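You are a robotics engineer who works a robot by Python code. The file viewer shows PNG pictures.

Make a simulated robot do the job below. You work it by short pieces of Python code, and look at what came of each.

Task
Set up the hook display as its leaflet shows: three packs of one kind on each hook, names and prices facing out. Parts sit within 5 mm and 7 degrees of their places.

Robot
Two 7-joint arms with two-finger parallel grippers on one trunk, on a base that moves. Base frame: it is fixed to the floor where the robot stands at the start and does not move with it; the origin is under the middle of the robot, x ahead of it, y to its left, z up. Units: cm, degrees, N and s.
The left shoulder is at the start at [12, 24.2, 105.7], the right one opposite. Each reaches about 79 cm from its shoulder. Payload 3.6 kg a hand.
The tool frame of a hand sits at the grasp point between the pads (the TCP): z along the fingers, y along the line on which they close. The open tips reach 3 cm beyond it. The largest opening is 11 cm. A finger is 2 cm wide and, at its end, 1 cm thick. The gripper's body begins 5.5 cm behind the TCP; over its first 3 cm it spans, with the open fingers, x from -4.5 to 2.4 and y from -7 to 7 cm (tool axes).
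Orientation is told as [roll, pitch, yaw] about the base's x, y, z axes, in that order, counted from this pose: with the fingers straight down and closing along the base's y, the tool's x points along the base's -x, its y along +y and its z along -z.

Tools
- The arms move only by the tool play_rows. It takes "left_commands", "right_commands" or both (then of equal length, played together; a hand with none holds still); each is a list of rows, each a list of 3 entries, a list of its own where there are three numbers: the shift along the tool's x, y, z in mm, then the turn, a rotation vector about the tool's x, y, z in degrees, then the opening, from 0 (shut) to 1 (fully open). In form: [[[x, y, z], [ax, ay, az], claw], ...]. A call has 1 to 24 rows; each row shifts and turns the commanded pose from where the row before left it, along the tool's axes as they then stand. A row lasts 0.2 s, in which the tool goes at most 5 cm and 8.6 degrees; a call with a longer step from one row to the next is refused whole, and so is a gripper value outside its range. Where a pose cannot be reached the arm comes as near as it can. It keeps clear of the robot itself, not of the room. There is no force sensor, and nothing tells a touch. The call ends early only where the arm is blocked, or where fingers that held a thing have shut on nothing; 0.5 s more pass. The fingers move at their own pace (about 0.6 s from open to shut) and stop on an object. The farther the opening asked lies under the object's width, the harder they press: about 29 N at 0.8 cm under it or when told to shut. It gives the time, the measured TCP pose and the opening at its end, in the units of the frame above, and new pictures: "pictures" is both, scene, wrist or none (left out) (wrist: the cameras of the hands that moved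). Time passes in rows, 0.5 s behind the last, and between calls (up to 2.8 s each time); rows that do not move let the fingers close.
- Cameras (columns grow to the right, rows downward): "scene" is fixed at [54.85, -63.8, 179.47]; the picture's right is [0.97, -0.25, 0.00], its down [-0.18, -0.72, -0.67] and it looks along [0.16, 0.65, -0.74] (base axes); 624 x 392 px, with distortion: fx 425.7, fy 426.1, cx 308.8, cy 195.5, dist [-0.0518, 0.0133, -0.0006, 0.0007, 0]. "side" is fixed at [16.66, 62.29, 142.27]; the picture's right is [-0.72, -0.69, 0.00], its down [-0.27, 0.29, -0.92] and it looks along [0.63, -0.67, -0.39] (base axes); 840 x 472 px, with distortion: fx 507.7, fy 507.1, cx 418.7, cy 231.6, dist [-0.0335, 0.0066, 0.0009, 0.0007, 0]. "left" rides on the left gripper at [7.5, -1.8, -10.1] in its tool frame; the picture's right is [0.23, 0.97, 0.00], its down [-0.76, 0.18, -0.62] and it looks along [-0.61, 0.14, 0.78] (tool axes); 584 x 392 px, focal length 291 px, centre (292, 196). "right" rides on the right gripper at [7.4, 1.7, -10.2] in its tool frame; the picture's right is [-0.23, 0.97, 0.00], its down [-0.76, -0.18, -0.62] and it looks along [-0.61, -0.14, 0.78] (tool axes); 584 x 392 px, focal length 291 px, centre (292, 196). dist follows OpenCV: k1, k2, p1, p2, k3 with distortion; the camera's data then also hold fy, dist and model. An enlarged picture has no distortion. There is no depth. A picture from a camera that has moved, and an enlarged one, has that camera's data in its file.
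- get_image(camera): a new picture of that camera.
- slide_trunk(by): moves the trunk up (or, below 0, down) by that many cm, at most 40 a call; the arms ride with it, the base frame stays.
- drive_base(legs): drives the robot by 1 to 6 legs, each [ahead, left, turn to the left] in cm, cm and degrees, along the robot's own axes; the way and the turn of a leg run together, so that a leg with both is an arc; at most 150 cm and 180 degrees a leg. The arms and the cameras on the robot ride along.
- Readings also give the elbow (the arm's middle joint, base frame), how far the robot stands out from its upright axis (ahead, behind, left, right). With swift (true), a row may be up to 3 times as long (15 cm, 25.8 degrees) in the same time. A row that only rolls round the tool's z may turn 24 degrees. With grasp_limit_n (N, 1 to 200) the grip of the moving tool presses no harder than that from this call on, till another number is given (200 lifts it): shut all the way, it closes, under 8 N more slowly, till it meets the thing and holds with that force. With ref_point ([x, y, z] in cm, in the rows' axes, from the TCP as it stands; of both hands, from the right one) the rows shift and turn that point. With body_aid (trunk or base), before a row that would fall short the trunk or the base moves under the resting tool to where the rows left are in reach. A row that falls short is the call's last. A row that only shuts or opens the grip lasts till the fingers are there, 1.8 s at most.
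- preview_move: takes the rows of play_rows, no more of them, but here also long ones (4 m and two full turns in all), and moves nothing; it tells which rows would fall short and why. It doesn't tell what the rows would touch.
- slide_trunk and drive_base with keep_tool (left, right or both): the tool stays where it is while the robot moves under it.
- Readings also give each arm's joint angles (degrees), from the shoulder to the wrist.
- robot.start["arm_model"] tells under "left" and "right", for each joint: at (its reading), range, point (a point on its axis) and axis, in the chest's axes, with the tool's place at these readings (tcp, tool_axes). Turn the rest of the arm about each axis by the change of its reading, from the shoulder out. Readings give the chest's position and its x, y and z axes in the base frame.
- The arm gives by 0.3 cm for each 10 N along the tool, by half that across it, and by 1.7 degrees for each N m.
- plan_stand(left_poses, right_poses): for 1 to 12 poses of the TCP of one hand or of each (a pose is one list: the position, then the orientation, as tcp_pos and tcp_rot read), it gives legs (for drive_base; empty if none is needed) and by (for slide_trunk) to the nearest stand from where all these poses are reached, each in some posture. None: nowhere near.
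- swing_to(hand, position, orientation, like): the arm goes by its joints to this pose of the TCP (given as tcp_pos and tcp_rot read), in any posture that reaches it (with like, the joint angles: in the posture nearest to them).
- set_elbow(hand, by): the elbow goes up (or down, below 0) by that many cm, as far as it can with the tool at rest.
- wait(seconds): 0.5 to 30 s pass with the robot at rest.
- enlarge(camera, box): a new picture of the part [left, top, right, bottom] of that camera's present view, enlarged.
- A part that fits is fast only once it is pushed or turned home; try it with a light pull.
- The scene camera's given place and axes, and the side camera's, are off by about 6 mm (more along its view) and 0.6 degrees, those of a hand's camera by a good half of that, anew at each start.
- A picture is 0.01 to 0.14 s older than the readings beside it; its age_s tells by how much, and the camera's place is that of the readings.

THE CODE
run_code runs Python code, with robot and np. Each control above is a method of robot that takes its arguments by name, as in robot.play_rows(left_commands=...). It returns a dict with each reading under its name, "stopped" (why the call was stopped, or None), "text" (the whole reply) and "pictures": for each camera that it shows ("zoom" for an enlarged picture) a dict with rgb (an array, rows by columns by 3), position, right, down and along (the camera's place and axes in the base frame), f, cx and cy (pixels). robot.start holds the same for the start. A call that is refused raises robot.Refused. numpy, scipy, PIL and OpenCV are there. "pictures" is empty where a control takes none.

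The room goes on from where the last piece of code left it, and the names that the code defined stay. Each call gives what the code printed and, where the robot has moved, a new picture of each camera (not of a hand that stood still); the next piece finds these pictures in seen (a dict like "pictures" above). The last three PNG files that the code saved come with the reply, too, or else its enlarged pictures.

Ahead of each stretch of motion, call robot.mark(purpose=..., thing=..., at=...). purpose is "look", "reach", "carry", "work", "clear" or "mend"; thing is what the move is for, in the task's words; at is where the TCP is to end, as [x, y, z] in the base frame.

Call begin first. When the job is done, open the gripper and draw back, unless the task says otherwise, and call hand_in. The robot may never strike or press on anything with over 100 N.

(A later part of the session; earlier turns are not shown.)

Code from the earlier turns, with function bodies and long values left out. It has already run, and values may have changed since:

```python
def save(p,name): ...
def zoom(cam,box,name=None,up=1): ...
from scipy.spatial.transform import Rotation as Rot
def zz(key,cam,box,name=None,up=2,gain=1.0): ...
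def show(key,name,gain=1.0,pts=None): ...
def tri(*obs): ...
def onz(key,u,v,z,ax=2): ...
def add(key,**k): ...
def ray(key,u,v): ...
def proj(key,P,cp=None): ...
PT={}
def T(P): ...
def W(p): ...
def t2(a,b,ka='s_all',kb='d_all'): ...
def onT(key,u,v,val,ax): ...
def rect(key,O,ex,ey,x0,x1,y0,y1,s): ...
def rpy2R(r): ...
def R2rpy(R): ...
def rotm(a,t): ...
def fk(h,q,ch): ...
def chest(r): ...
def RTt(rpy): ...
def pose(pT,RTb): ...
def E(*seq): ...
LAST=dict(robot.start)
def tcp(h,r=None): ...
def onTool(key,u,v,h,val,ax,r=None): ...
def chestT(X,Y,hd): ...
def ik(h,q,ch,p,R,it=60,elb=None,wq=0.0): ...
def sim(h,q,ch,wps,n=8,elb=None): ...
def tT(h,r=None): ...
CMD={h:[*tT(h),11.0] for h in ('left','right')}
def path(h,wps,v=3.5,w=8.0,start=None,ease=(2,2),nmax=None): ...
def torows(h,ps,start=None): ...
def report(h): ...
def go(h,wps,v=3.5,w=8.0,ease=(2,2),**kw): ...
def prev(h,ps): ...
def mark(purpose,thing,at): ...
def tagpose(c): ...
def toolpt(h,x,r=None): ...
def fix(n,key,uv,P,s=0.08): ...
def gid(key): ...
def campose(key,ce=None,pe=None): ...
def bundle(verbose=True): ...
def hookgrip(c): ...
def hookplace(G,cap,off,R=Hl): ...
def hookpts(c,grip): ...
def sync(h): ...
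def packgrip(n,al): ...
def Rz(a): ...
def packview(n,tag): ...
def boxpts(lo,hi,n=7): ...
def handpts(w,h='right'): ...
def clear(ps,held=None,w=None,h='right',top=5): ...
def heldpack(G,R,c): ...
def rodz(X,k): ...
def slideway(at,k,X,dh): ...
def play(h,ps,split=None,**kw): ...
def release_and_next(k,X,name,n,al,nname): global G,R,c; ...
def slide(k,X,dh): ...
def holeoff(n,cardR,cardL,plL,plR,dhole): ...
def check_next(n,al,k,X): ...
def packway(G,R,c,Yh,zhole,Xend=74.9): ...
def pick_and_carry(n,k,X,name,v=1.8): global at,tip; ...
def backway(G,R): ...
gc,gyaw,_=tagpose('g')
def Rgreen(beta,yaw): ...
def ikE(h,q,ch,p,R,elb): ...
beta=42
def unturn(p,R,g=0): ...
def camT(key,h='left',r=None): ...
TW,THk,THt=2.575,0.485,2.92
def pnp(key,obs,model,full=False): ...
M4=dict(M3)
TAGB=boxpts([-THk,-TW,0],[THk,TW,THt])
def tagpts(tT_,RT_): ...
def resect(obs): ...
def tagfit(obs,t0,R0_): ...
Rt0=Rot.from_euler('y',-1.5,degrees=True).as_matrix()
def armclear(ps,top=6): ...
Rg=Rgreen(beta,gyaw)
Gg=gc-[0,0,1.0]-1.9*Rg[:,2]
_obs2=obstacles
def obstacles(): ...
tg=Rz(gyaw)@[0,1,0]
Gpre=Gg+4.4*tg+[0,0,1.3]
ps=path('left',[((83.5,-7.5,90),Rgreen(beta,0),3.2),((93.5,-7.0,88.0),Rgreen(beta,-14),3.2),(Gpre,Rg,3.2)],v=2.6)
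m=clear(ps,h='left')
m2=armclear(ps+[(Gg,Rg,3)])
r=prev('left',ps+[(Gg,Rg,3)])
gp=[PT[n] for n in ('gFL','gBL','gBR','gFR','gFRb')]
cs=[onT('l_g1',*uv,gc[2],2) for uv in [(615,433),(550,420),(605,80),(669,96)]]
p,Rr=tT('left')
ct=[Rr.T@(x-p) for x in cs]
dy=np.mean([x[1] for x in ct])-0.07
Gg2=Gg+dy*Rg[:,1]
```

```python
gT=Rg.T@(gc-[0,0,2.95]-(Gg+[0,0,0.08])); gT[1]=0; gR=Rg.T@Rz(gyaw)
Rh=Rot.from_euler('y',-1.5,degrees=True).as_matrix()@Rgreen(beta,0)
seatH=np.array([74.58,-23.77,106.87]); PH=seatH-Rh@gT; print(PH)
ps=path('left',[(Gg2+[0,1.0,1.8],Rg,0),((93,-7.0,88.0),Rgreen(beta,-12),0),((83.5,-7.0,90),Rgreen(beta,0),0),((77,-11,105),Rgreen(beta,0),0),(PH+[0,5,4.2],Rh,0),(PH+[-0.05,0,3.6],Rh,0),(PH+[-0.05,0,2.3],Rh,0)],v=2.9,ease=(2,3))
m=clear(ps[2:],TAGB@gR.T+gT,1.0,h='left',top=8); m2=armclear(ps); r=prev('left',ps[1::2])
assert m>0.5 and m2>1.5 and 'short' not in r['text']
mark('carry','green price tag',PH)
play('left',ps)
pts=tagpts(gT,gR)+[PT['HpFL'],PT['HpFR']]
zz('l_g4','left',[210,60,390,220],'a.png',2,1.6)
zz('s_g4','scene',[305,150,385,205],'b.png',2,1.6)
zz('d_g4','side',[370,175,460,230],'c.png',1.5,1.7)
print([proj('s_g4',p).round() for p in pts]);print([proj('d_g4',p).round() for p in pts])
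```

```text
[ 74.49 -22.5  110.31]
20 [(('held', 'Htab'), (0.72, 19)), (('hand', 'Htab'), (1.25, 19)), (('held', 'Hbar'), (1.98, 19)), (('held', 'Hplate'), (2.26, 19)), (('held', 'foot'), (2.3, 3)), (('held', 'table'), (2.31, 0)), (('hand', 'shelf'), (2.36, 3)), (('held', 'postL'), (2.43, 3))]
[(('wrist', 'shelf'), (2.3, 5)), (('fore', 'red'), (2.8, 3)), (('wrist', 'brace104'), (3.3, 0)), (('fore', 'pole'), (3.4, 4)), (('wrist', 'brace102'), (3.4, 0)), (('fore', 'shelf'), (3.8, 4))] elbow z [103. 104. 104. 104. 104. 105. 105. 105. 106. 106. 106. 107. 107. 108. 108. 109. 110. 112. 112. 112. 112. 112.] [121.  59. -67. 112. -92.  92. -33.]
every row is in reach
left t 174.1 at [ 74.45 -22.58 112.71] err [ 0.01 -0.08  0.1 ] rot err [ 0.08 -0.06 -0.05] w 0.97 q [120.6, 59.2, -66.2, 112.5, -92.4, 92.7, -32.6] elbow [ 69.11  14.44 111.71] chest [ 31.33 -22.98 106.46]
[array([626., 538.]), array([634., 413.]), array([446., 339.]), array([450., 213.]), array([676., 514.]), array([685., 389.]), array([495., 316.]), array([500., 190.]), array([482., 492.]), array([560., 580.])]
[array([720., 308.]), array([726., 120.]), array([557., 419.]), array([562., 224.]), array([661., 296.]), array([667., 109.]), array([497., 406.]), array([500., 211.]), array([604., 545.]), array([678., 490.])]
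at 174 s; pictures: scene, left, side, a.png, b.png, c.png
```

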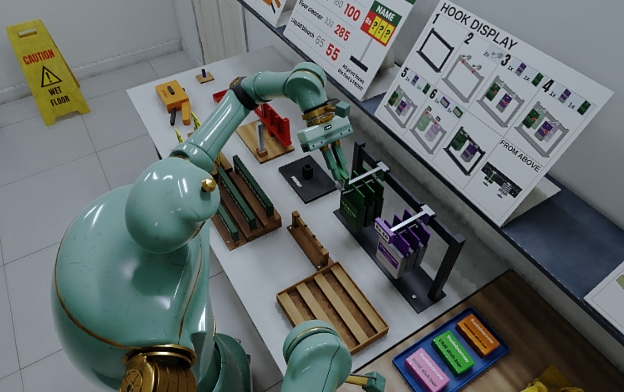

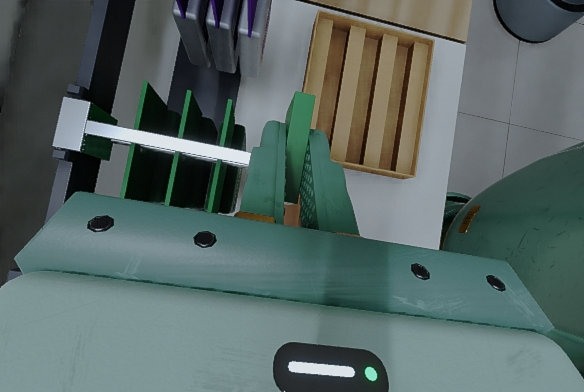

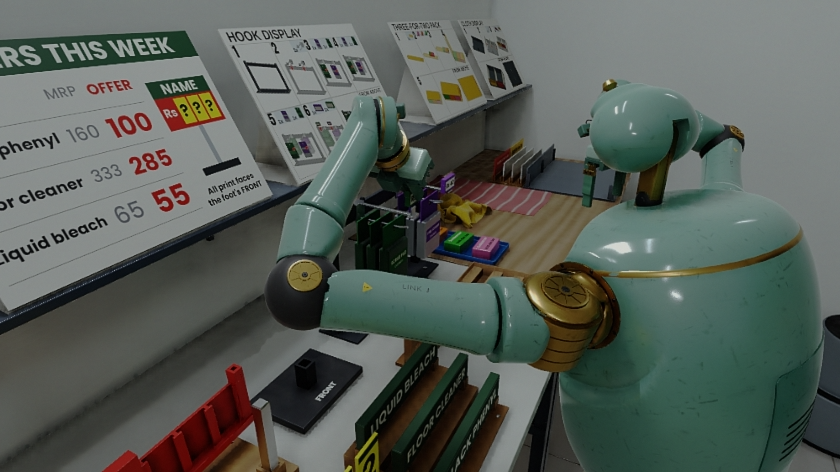

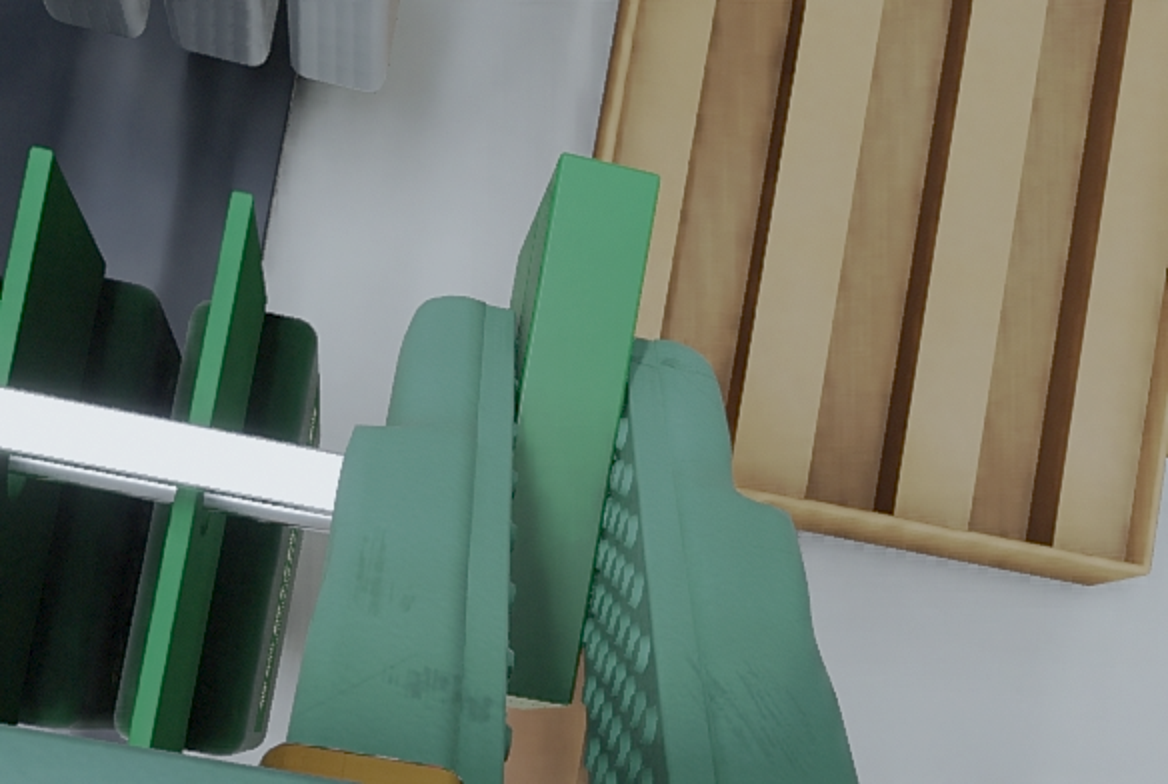

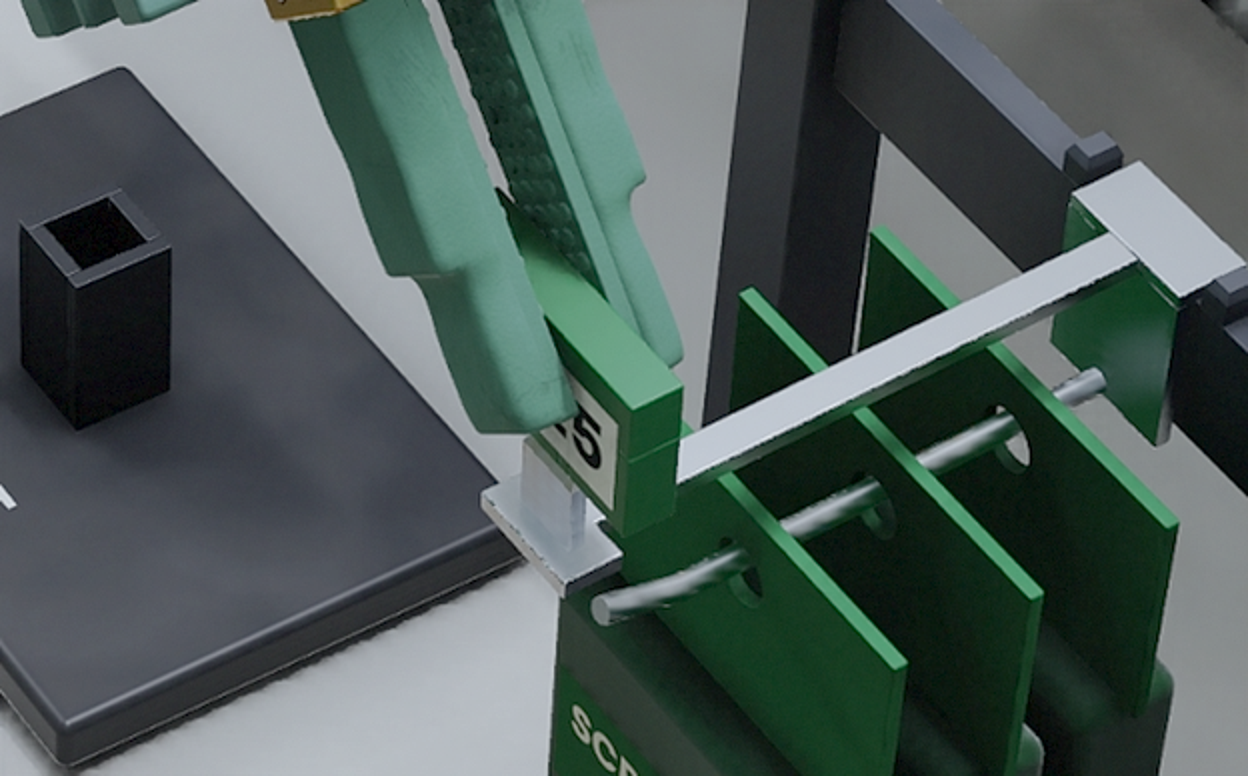

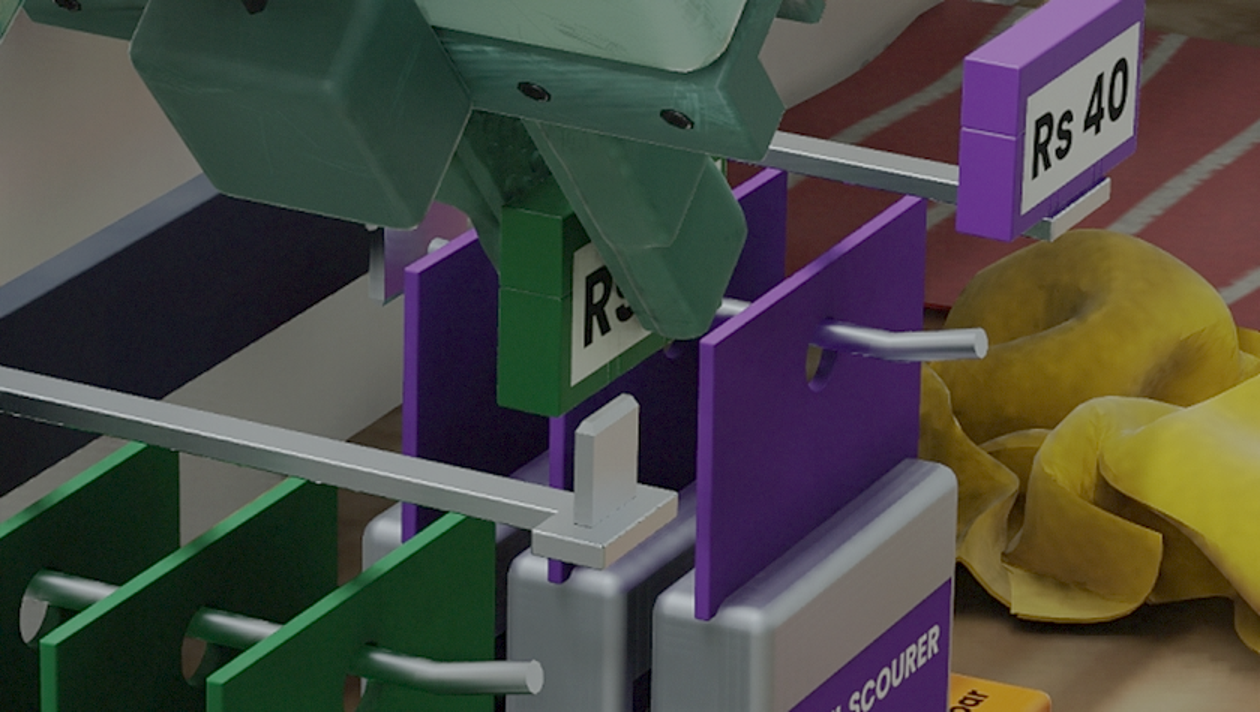

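```python
M4['BLb']=(THk,TW,0); M4['BRb']=(THk,-TW,0)
ob=[('s_g4',None,n,uv) for n,uv in dict(FRb=(624,537),FR=(633,411),BRb=(674,513),BR=(683,387),BL=(497,187)).items()]+[('d_g4',None,n,uv) for n,uv in dict(FLb=(558,417),FL=(562,220),BLb=(497,403),BL=(501,207)).items()]
t,Rm=tagfit(ob,seatH+[0,0,2.3],Rt0)
pl=[t2(a,b,'s_g4','d_g4')[0] for a,b in [((481,492),(605,546)),((563,583),(678,492))]]; print(pl)
tb=[onT('d_g4',*uv,106.86,2) for uv in [(575,523),(593,527),(638,495)]]+[onT('s_g4',*uv,106.86,2) for uv in [(569,549),(585,541),(521,498)]]; print(tb)
tabc=np.array([74.58,(pl[0][1]+pl[1][1])/2,106.86]); d=tabc-t; print(d)
assert np.abs(d[:2]).max()<0.25
c1=CMD['left'][0].copy()
mark('work','green price tag',c1+d)
go('left',[(c1+[d[0]-0.04,d[1],-0.5],Rh,0),(c1+d+[0,0,-0.1],Rh,0)],v=0.5,ease=(1,1))
zz('s_g5','scene',[305,150,385,205],'b.png',2,1.6)
zz('d_g5','side',[370,175,460,230],'c.png',1.5,1.7)
```

```text
tag [ 74.52 -23.81 109.31] rot [ 0.41 -1.5   0.04] [-0.6 -0.7 -0.6  0.6 -0.3 -1.3  0.8 -0.1  1.5  0.3 -0.1 -1.   0.7  0.4  0.2  0.1  0.2  1.2  0.6 -0.   0.1]
[array([ 73.99, -22.6 , 106.86]), array([ 74.01, -24.98, 106.85])]
[array([ 74.78, -23.18, 106.86]), array([ 74.48, -23.17, 106.86]), array([ 74.47, -24.59, 106.86]), array([ 74.51, -24.42, 106.86]), array([ 74.84, -24.41, 106.86]), array([ 74.48, -23.06, 106.86])]
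[ 0.06  0.02 -2.45]
left t 175.8 at [ 74.49 -22.49 110.15] err [-0.01 -0.01  0.09] rot err [-0.12 -0.06  0.05] w 0.97 q [117.1, 61.0, -66.4, 115.5, -93.0, 89.1, -31.7] elbow [ 69.11  15.58 110.72] chest [ 31.32 -23.03 106.46]
at 176 s; pictures: scene, left, side, b.png, c.png
```

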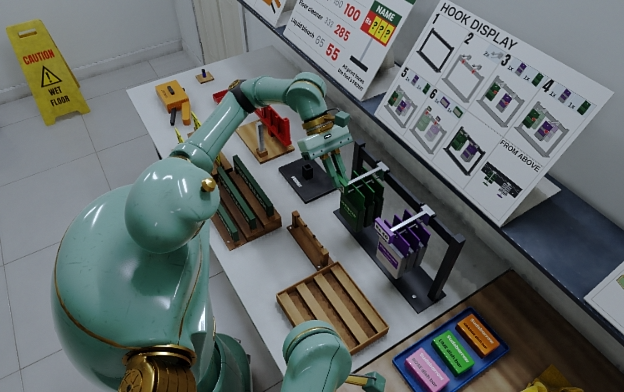

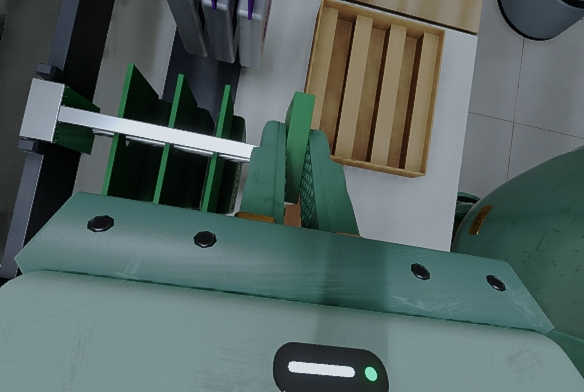

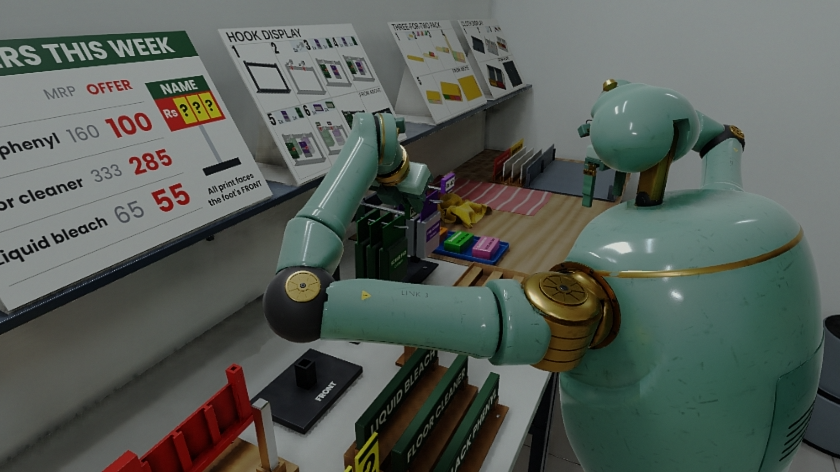

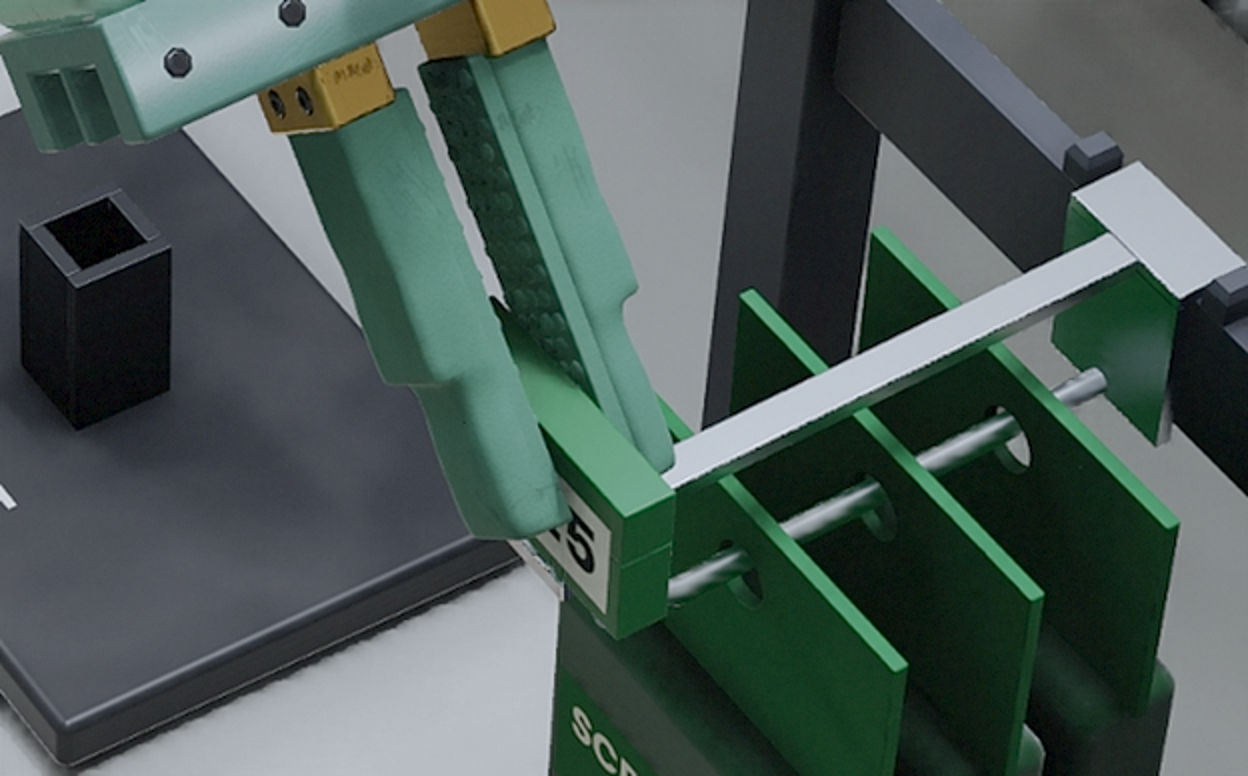

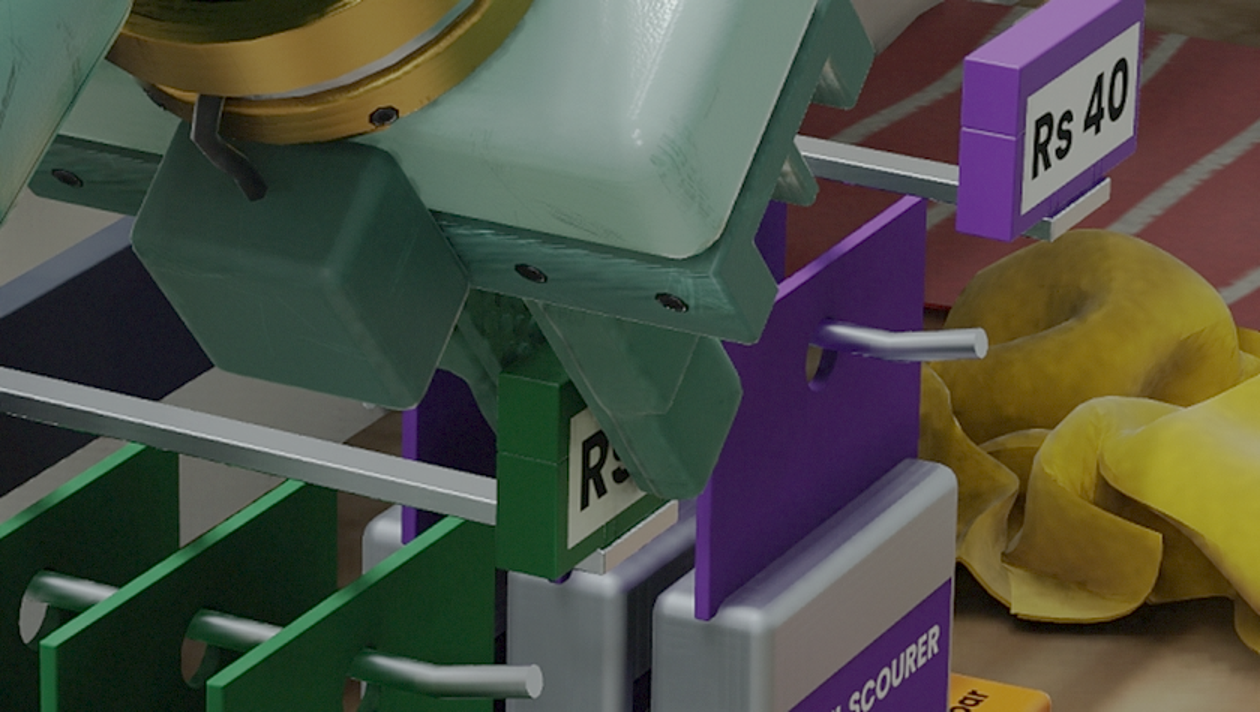

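```python
_obs3=obstacles
def obstacles():
    o=_obs3(); o['gtag']=([74.05,-26.4,106.9],[75.1,-21.2,109.85]); return o
c4=CMD['left'][0].copy(); end=np.array([67,-10,120.])
ps=path('left',[(c4-5*Rh[:,2],Rh,6),(end,Rh,11)],v=3,start=(c4,Rh,3.5))
m=clear(ps,h='left'); armclear(ps); r=prev('left',ps)
assert m>0.5 and 'short' not in r['text']
mark('clear','green price tag',end)
play('left',[(c4,Rh,3.5)])
play('left',ps)
zz('s_end','scene',[325,145,455,285],'a.png',2,1.6)
zz('d_end','side',[335,160,475,300],'b.png',1.5,1.7)
zz('s_end2','scene',[325,160,445,255],'c.png',2,1.6)
```

```text
9 [(('hand', 'Hbar'), (0.73, 0)), (('hand', 'gtag'), (1.38, 0)), (('hand', 'Hplate'), (1.66, 0)), (('hand', 'Htab'), (1.72, 0)), (('hand', 'Hcd2'), (3.08, 0))]
[(('upper', 'names'), (9.6, 0)), (('upper', 'pole'), (10.2, 0)), (('upper', 'cards'), (10.7, 0)), (('fore', 'pole'), (10.7, 0)), (('fore', 'cards'), (12.7, 0)), (('upper', 'red'), (13.4, 0))] elbow z [111. 111. 111. 112. 112. 112. 112. 112. 112.] [133.  74. -58. 115. -84. 114. -42.]
every row is in reach
left t 176.7 at [ 74.46 -22.47 110.08] err [-0.04  0.01  0.02] rot err [-0.12 -0.06  0.05] w 3.48 q [118.7, 61.4, -68.3, 115.6, -92.0, 88.1, -31.6] elbow [ 68.81  14.95 110.58] chest [ 31.48 -22.93 106.38]
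left t 179.0 at [ 66.84 -10.18 120.15] err [-0.16 -0.18  0.15] rot err [-0.12  0.09  0.02] w 10.99 q [134.1, 73.9, -58.1, 115.3, -83.7, 114.1, -40.9] elbow [ 63.37  21.24 112.55] chest [ 31.48 -22.94 106.38]
at 179 s; pictures: scene, left, side, a.png, b.png, c.png
```

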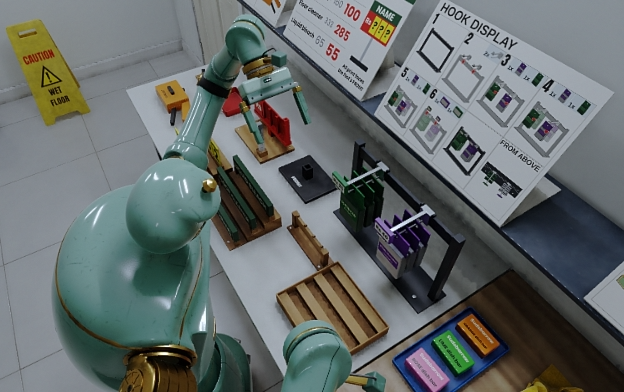

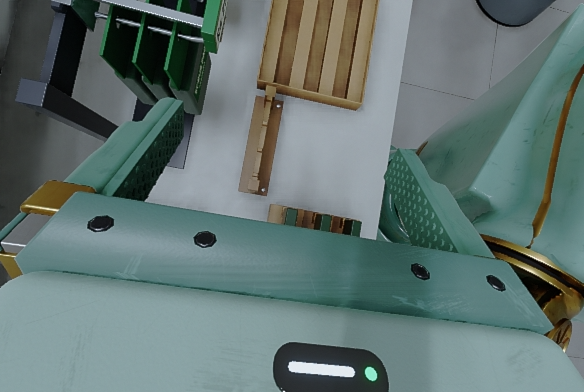

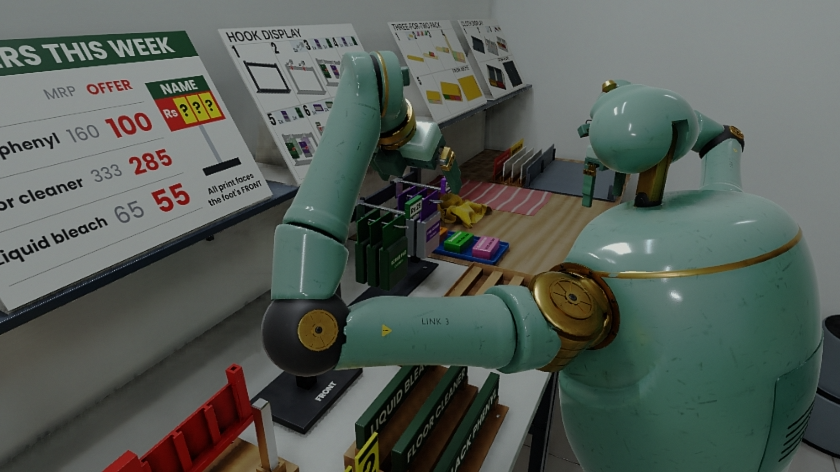

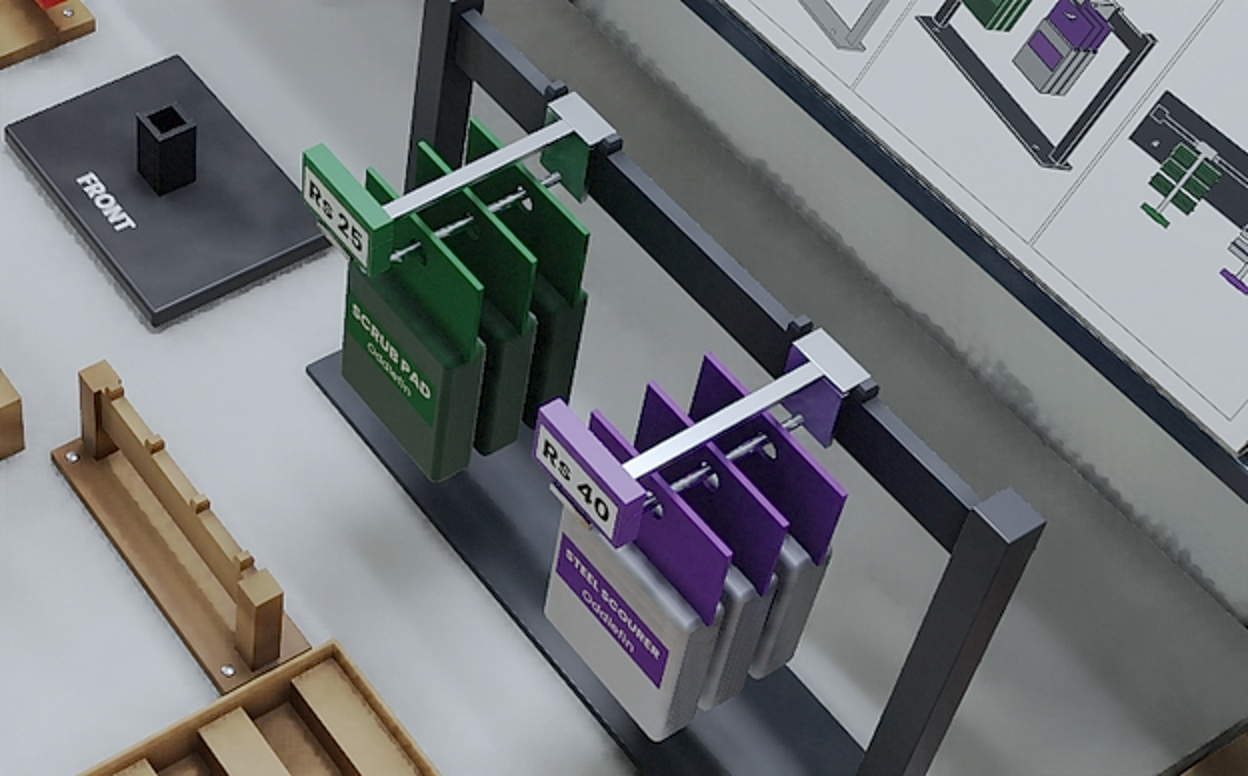

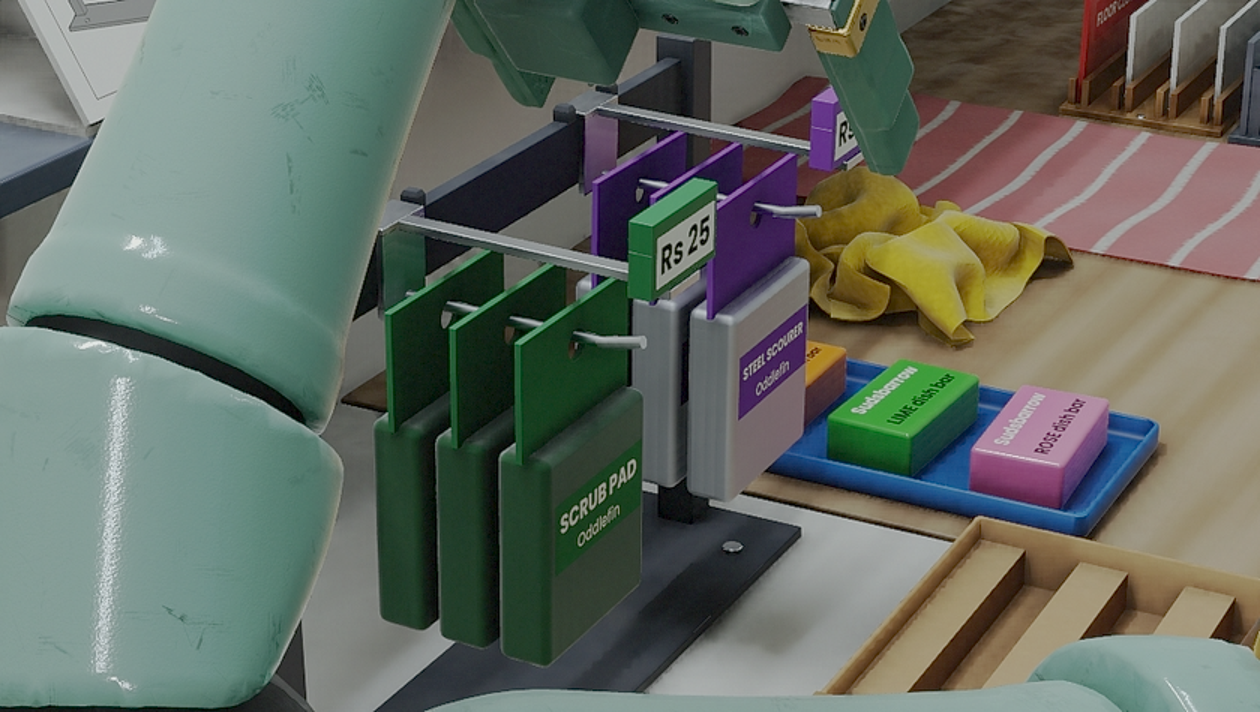

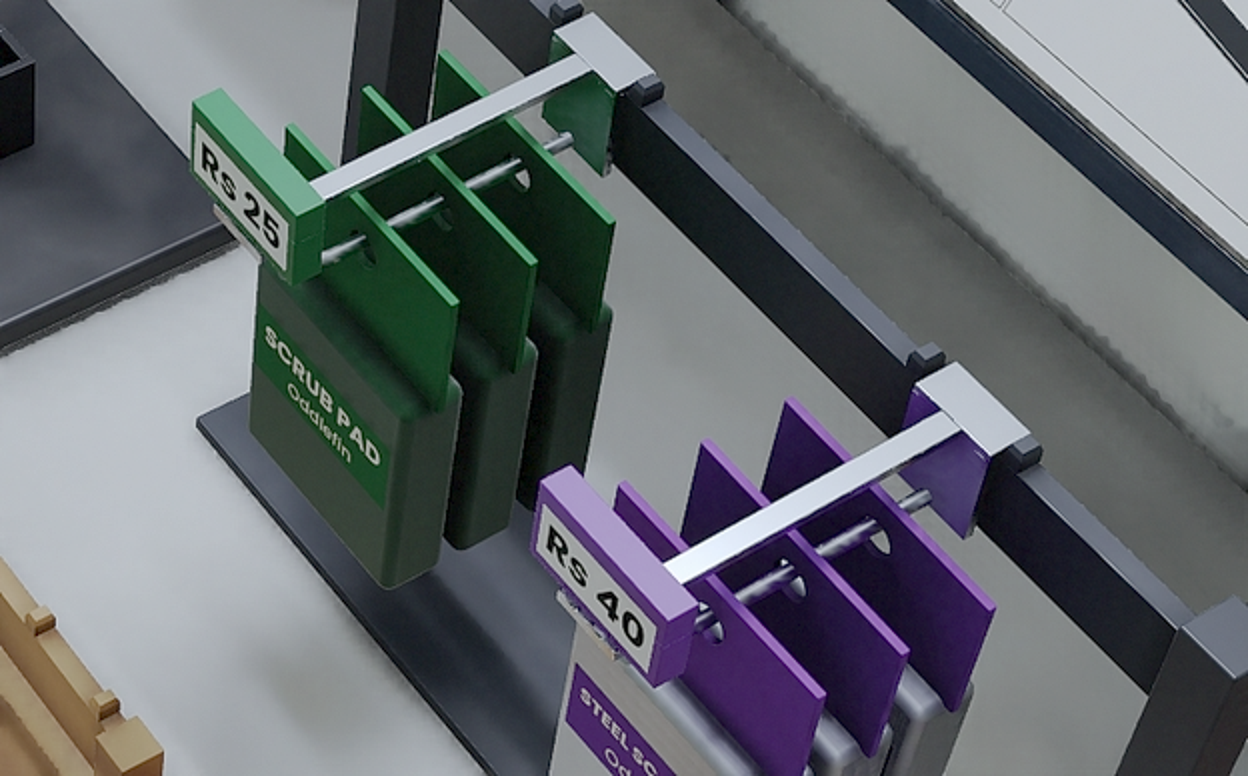

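```python
from PIL import Image
for cam in ["scene","side","left"]:
    r = robot.get_image(camera=cam)
    p = r["pictures"][cam]
    im = Image.fromarray(p["rgb"].astype("uint8"))
    im = im.resize((im.width*2, im.height*2), Image.LANCZOS)
    im.save(f"final_{cam}.png")
print(r["text"][:1500])
```

```text
taken
at 179 s; pictures: final_scene.png, final_side.png, final_left.png
```

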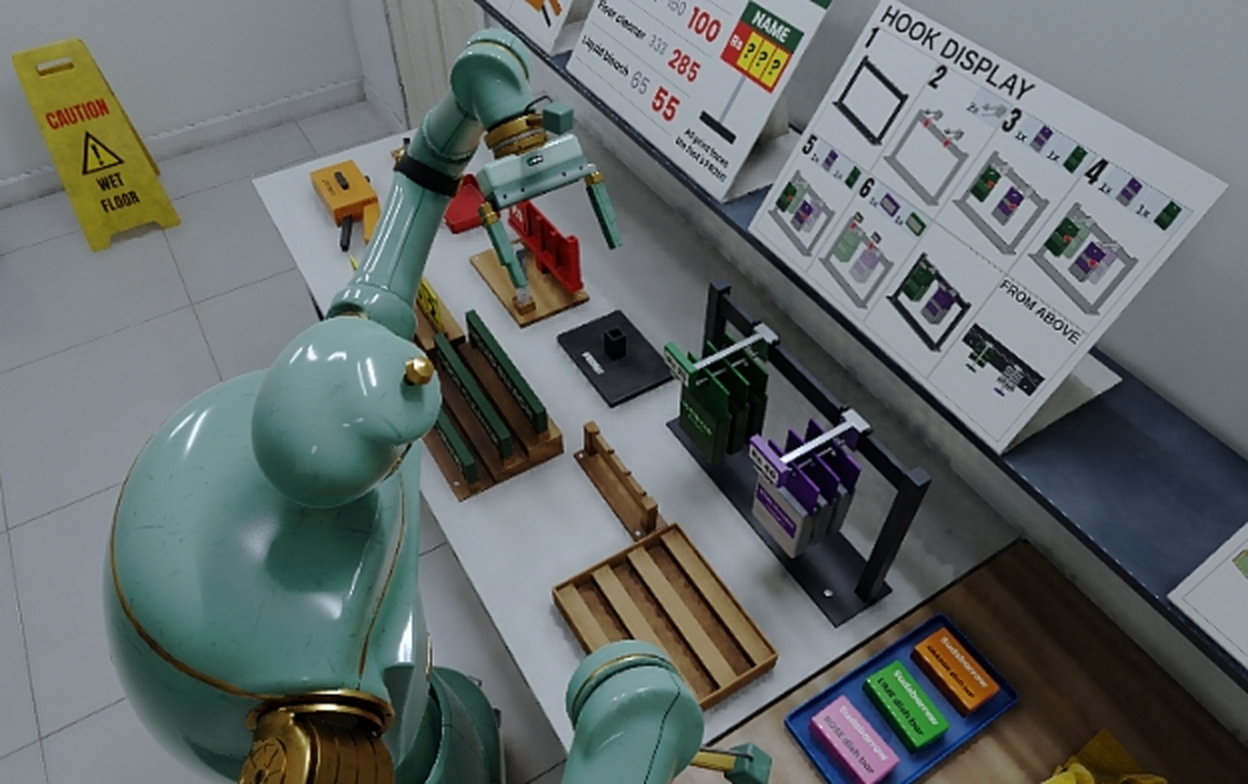

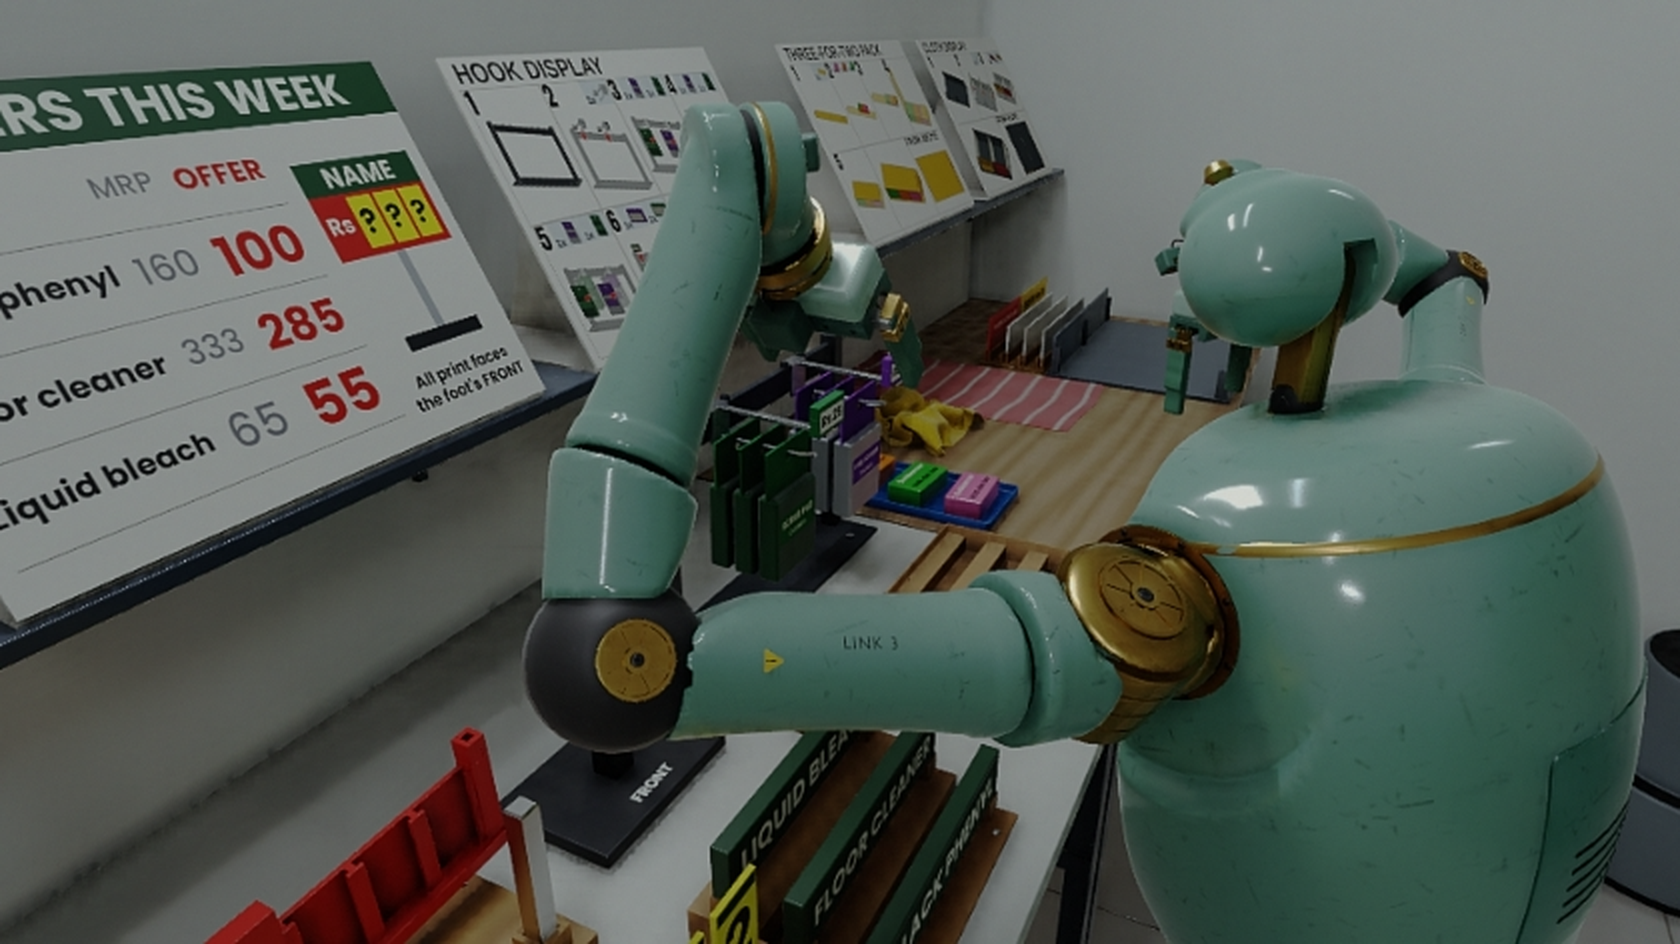

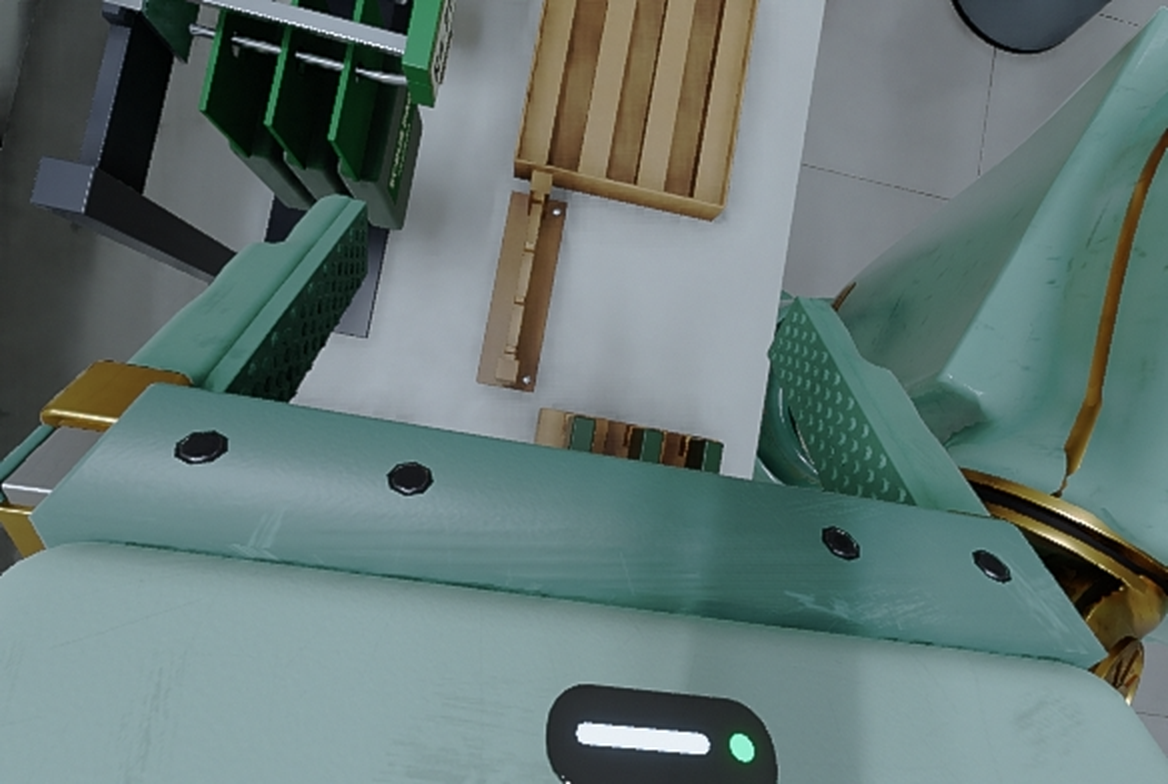

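Request:
hand_in()

```text
Handed in.
```

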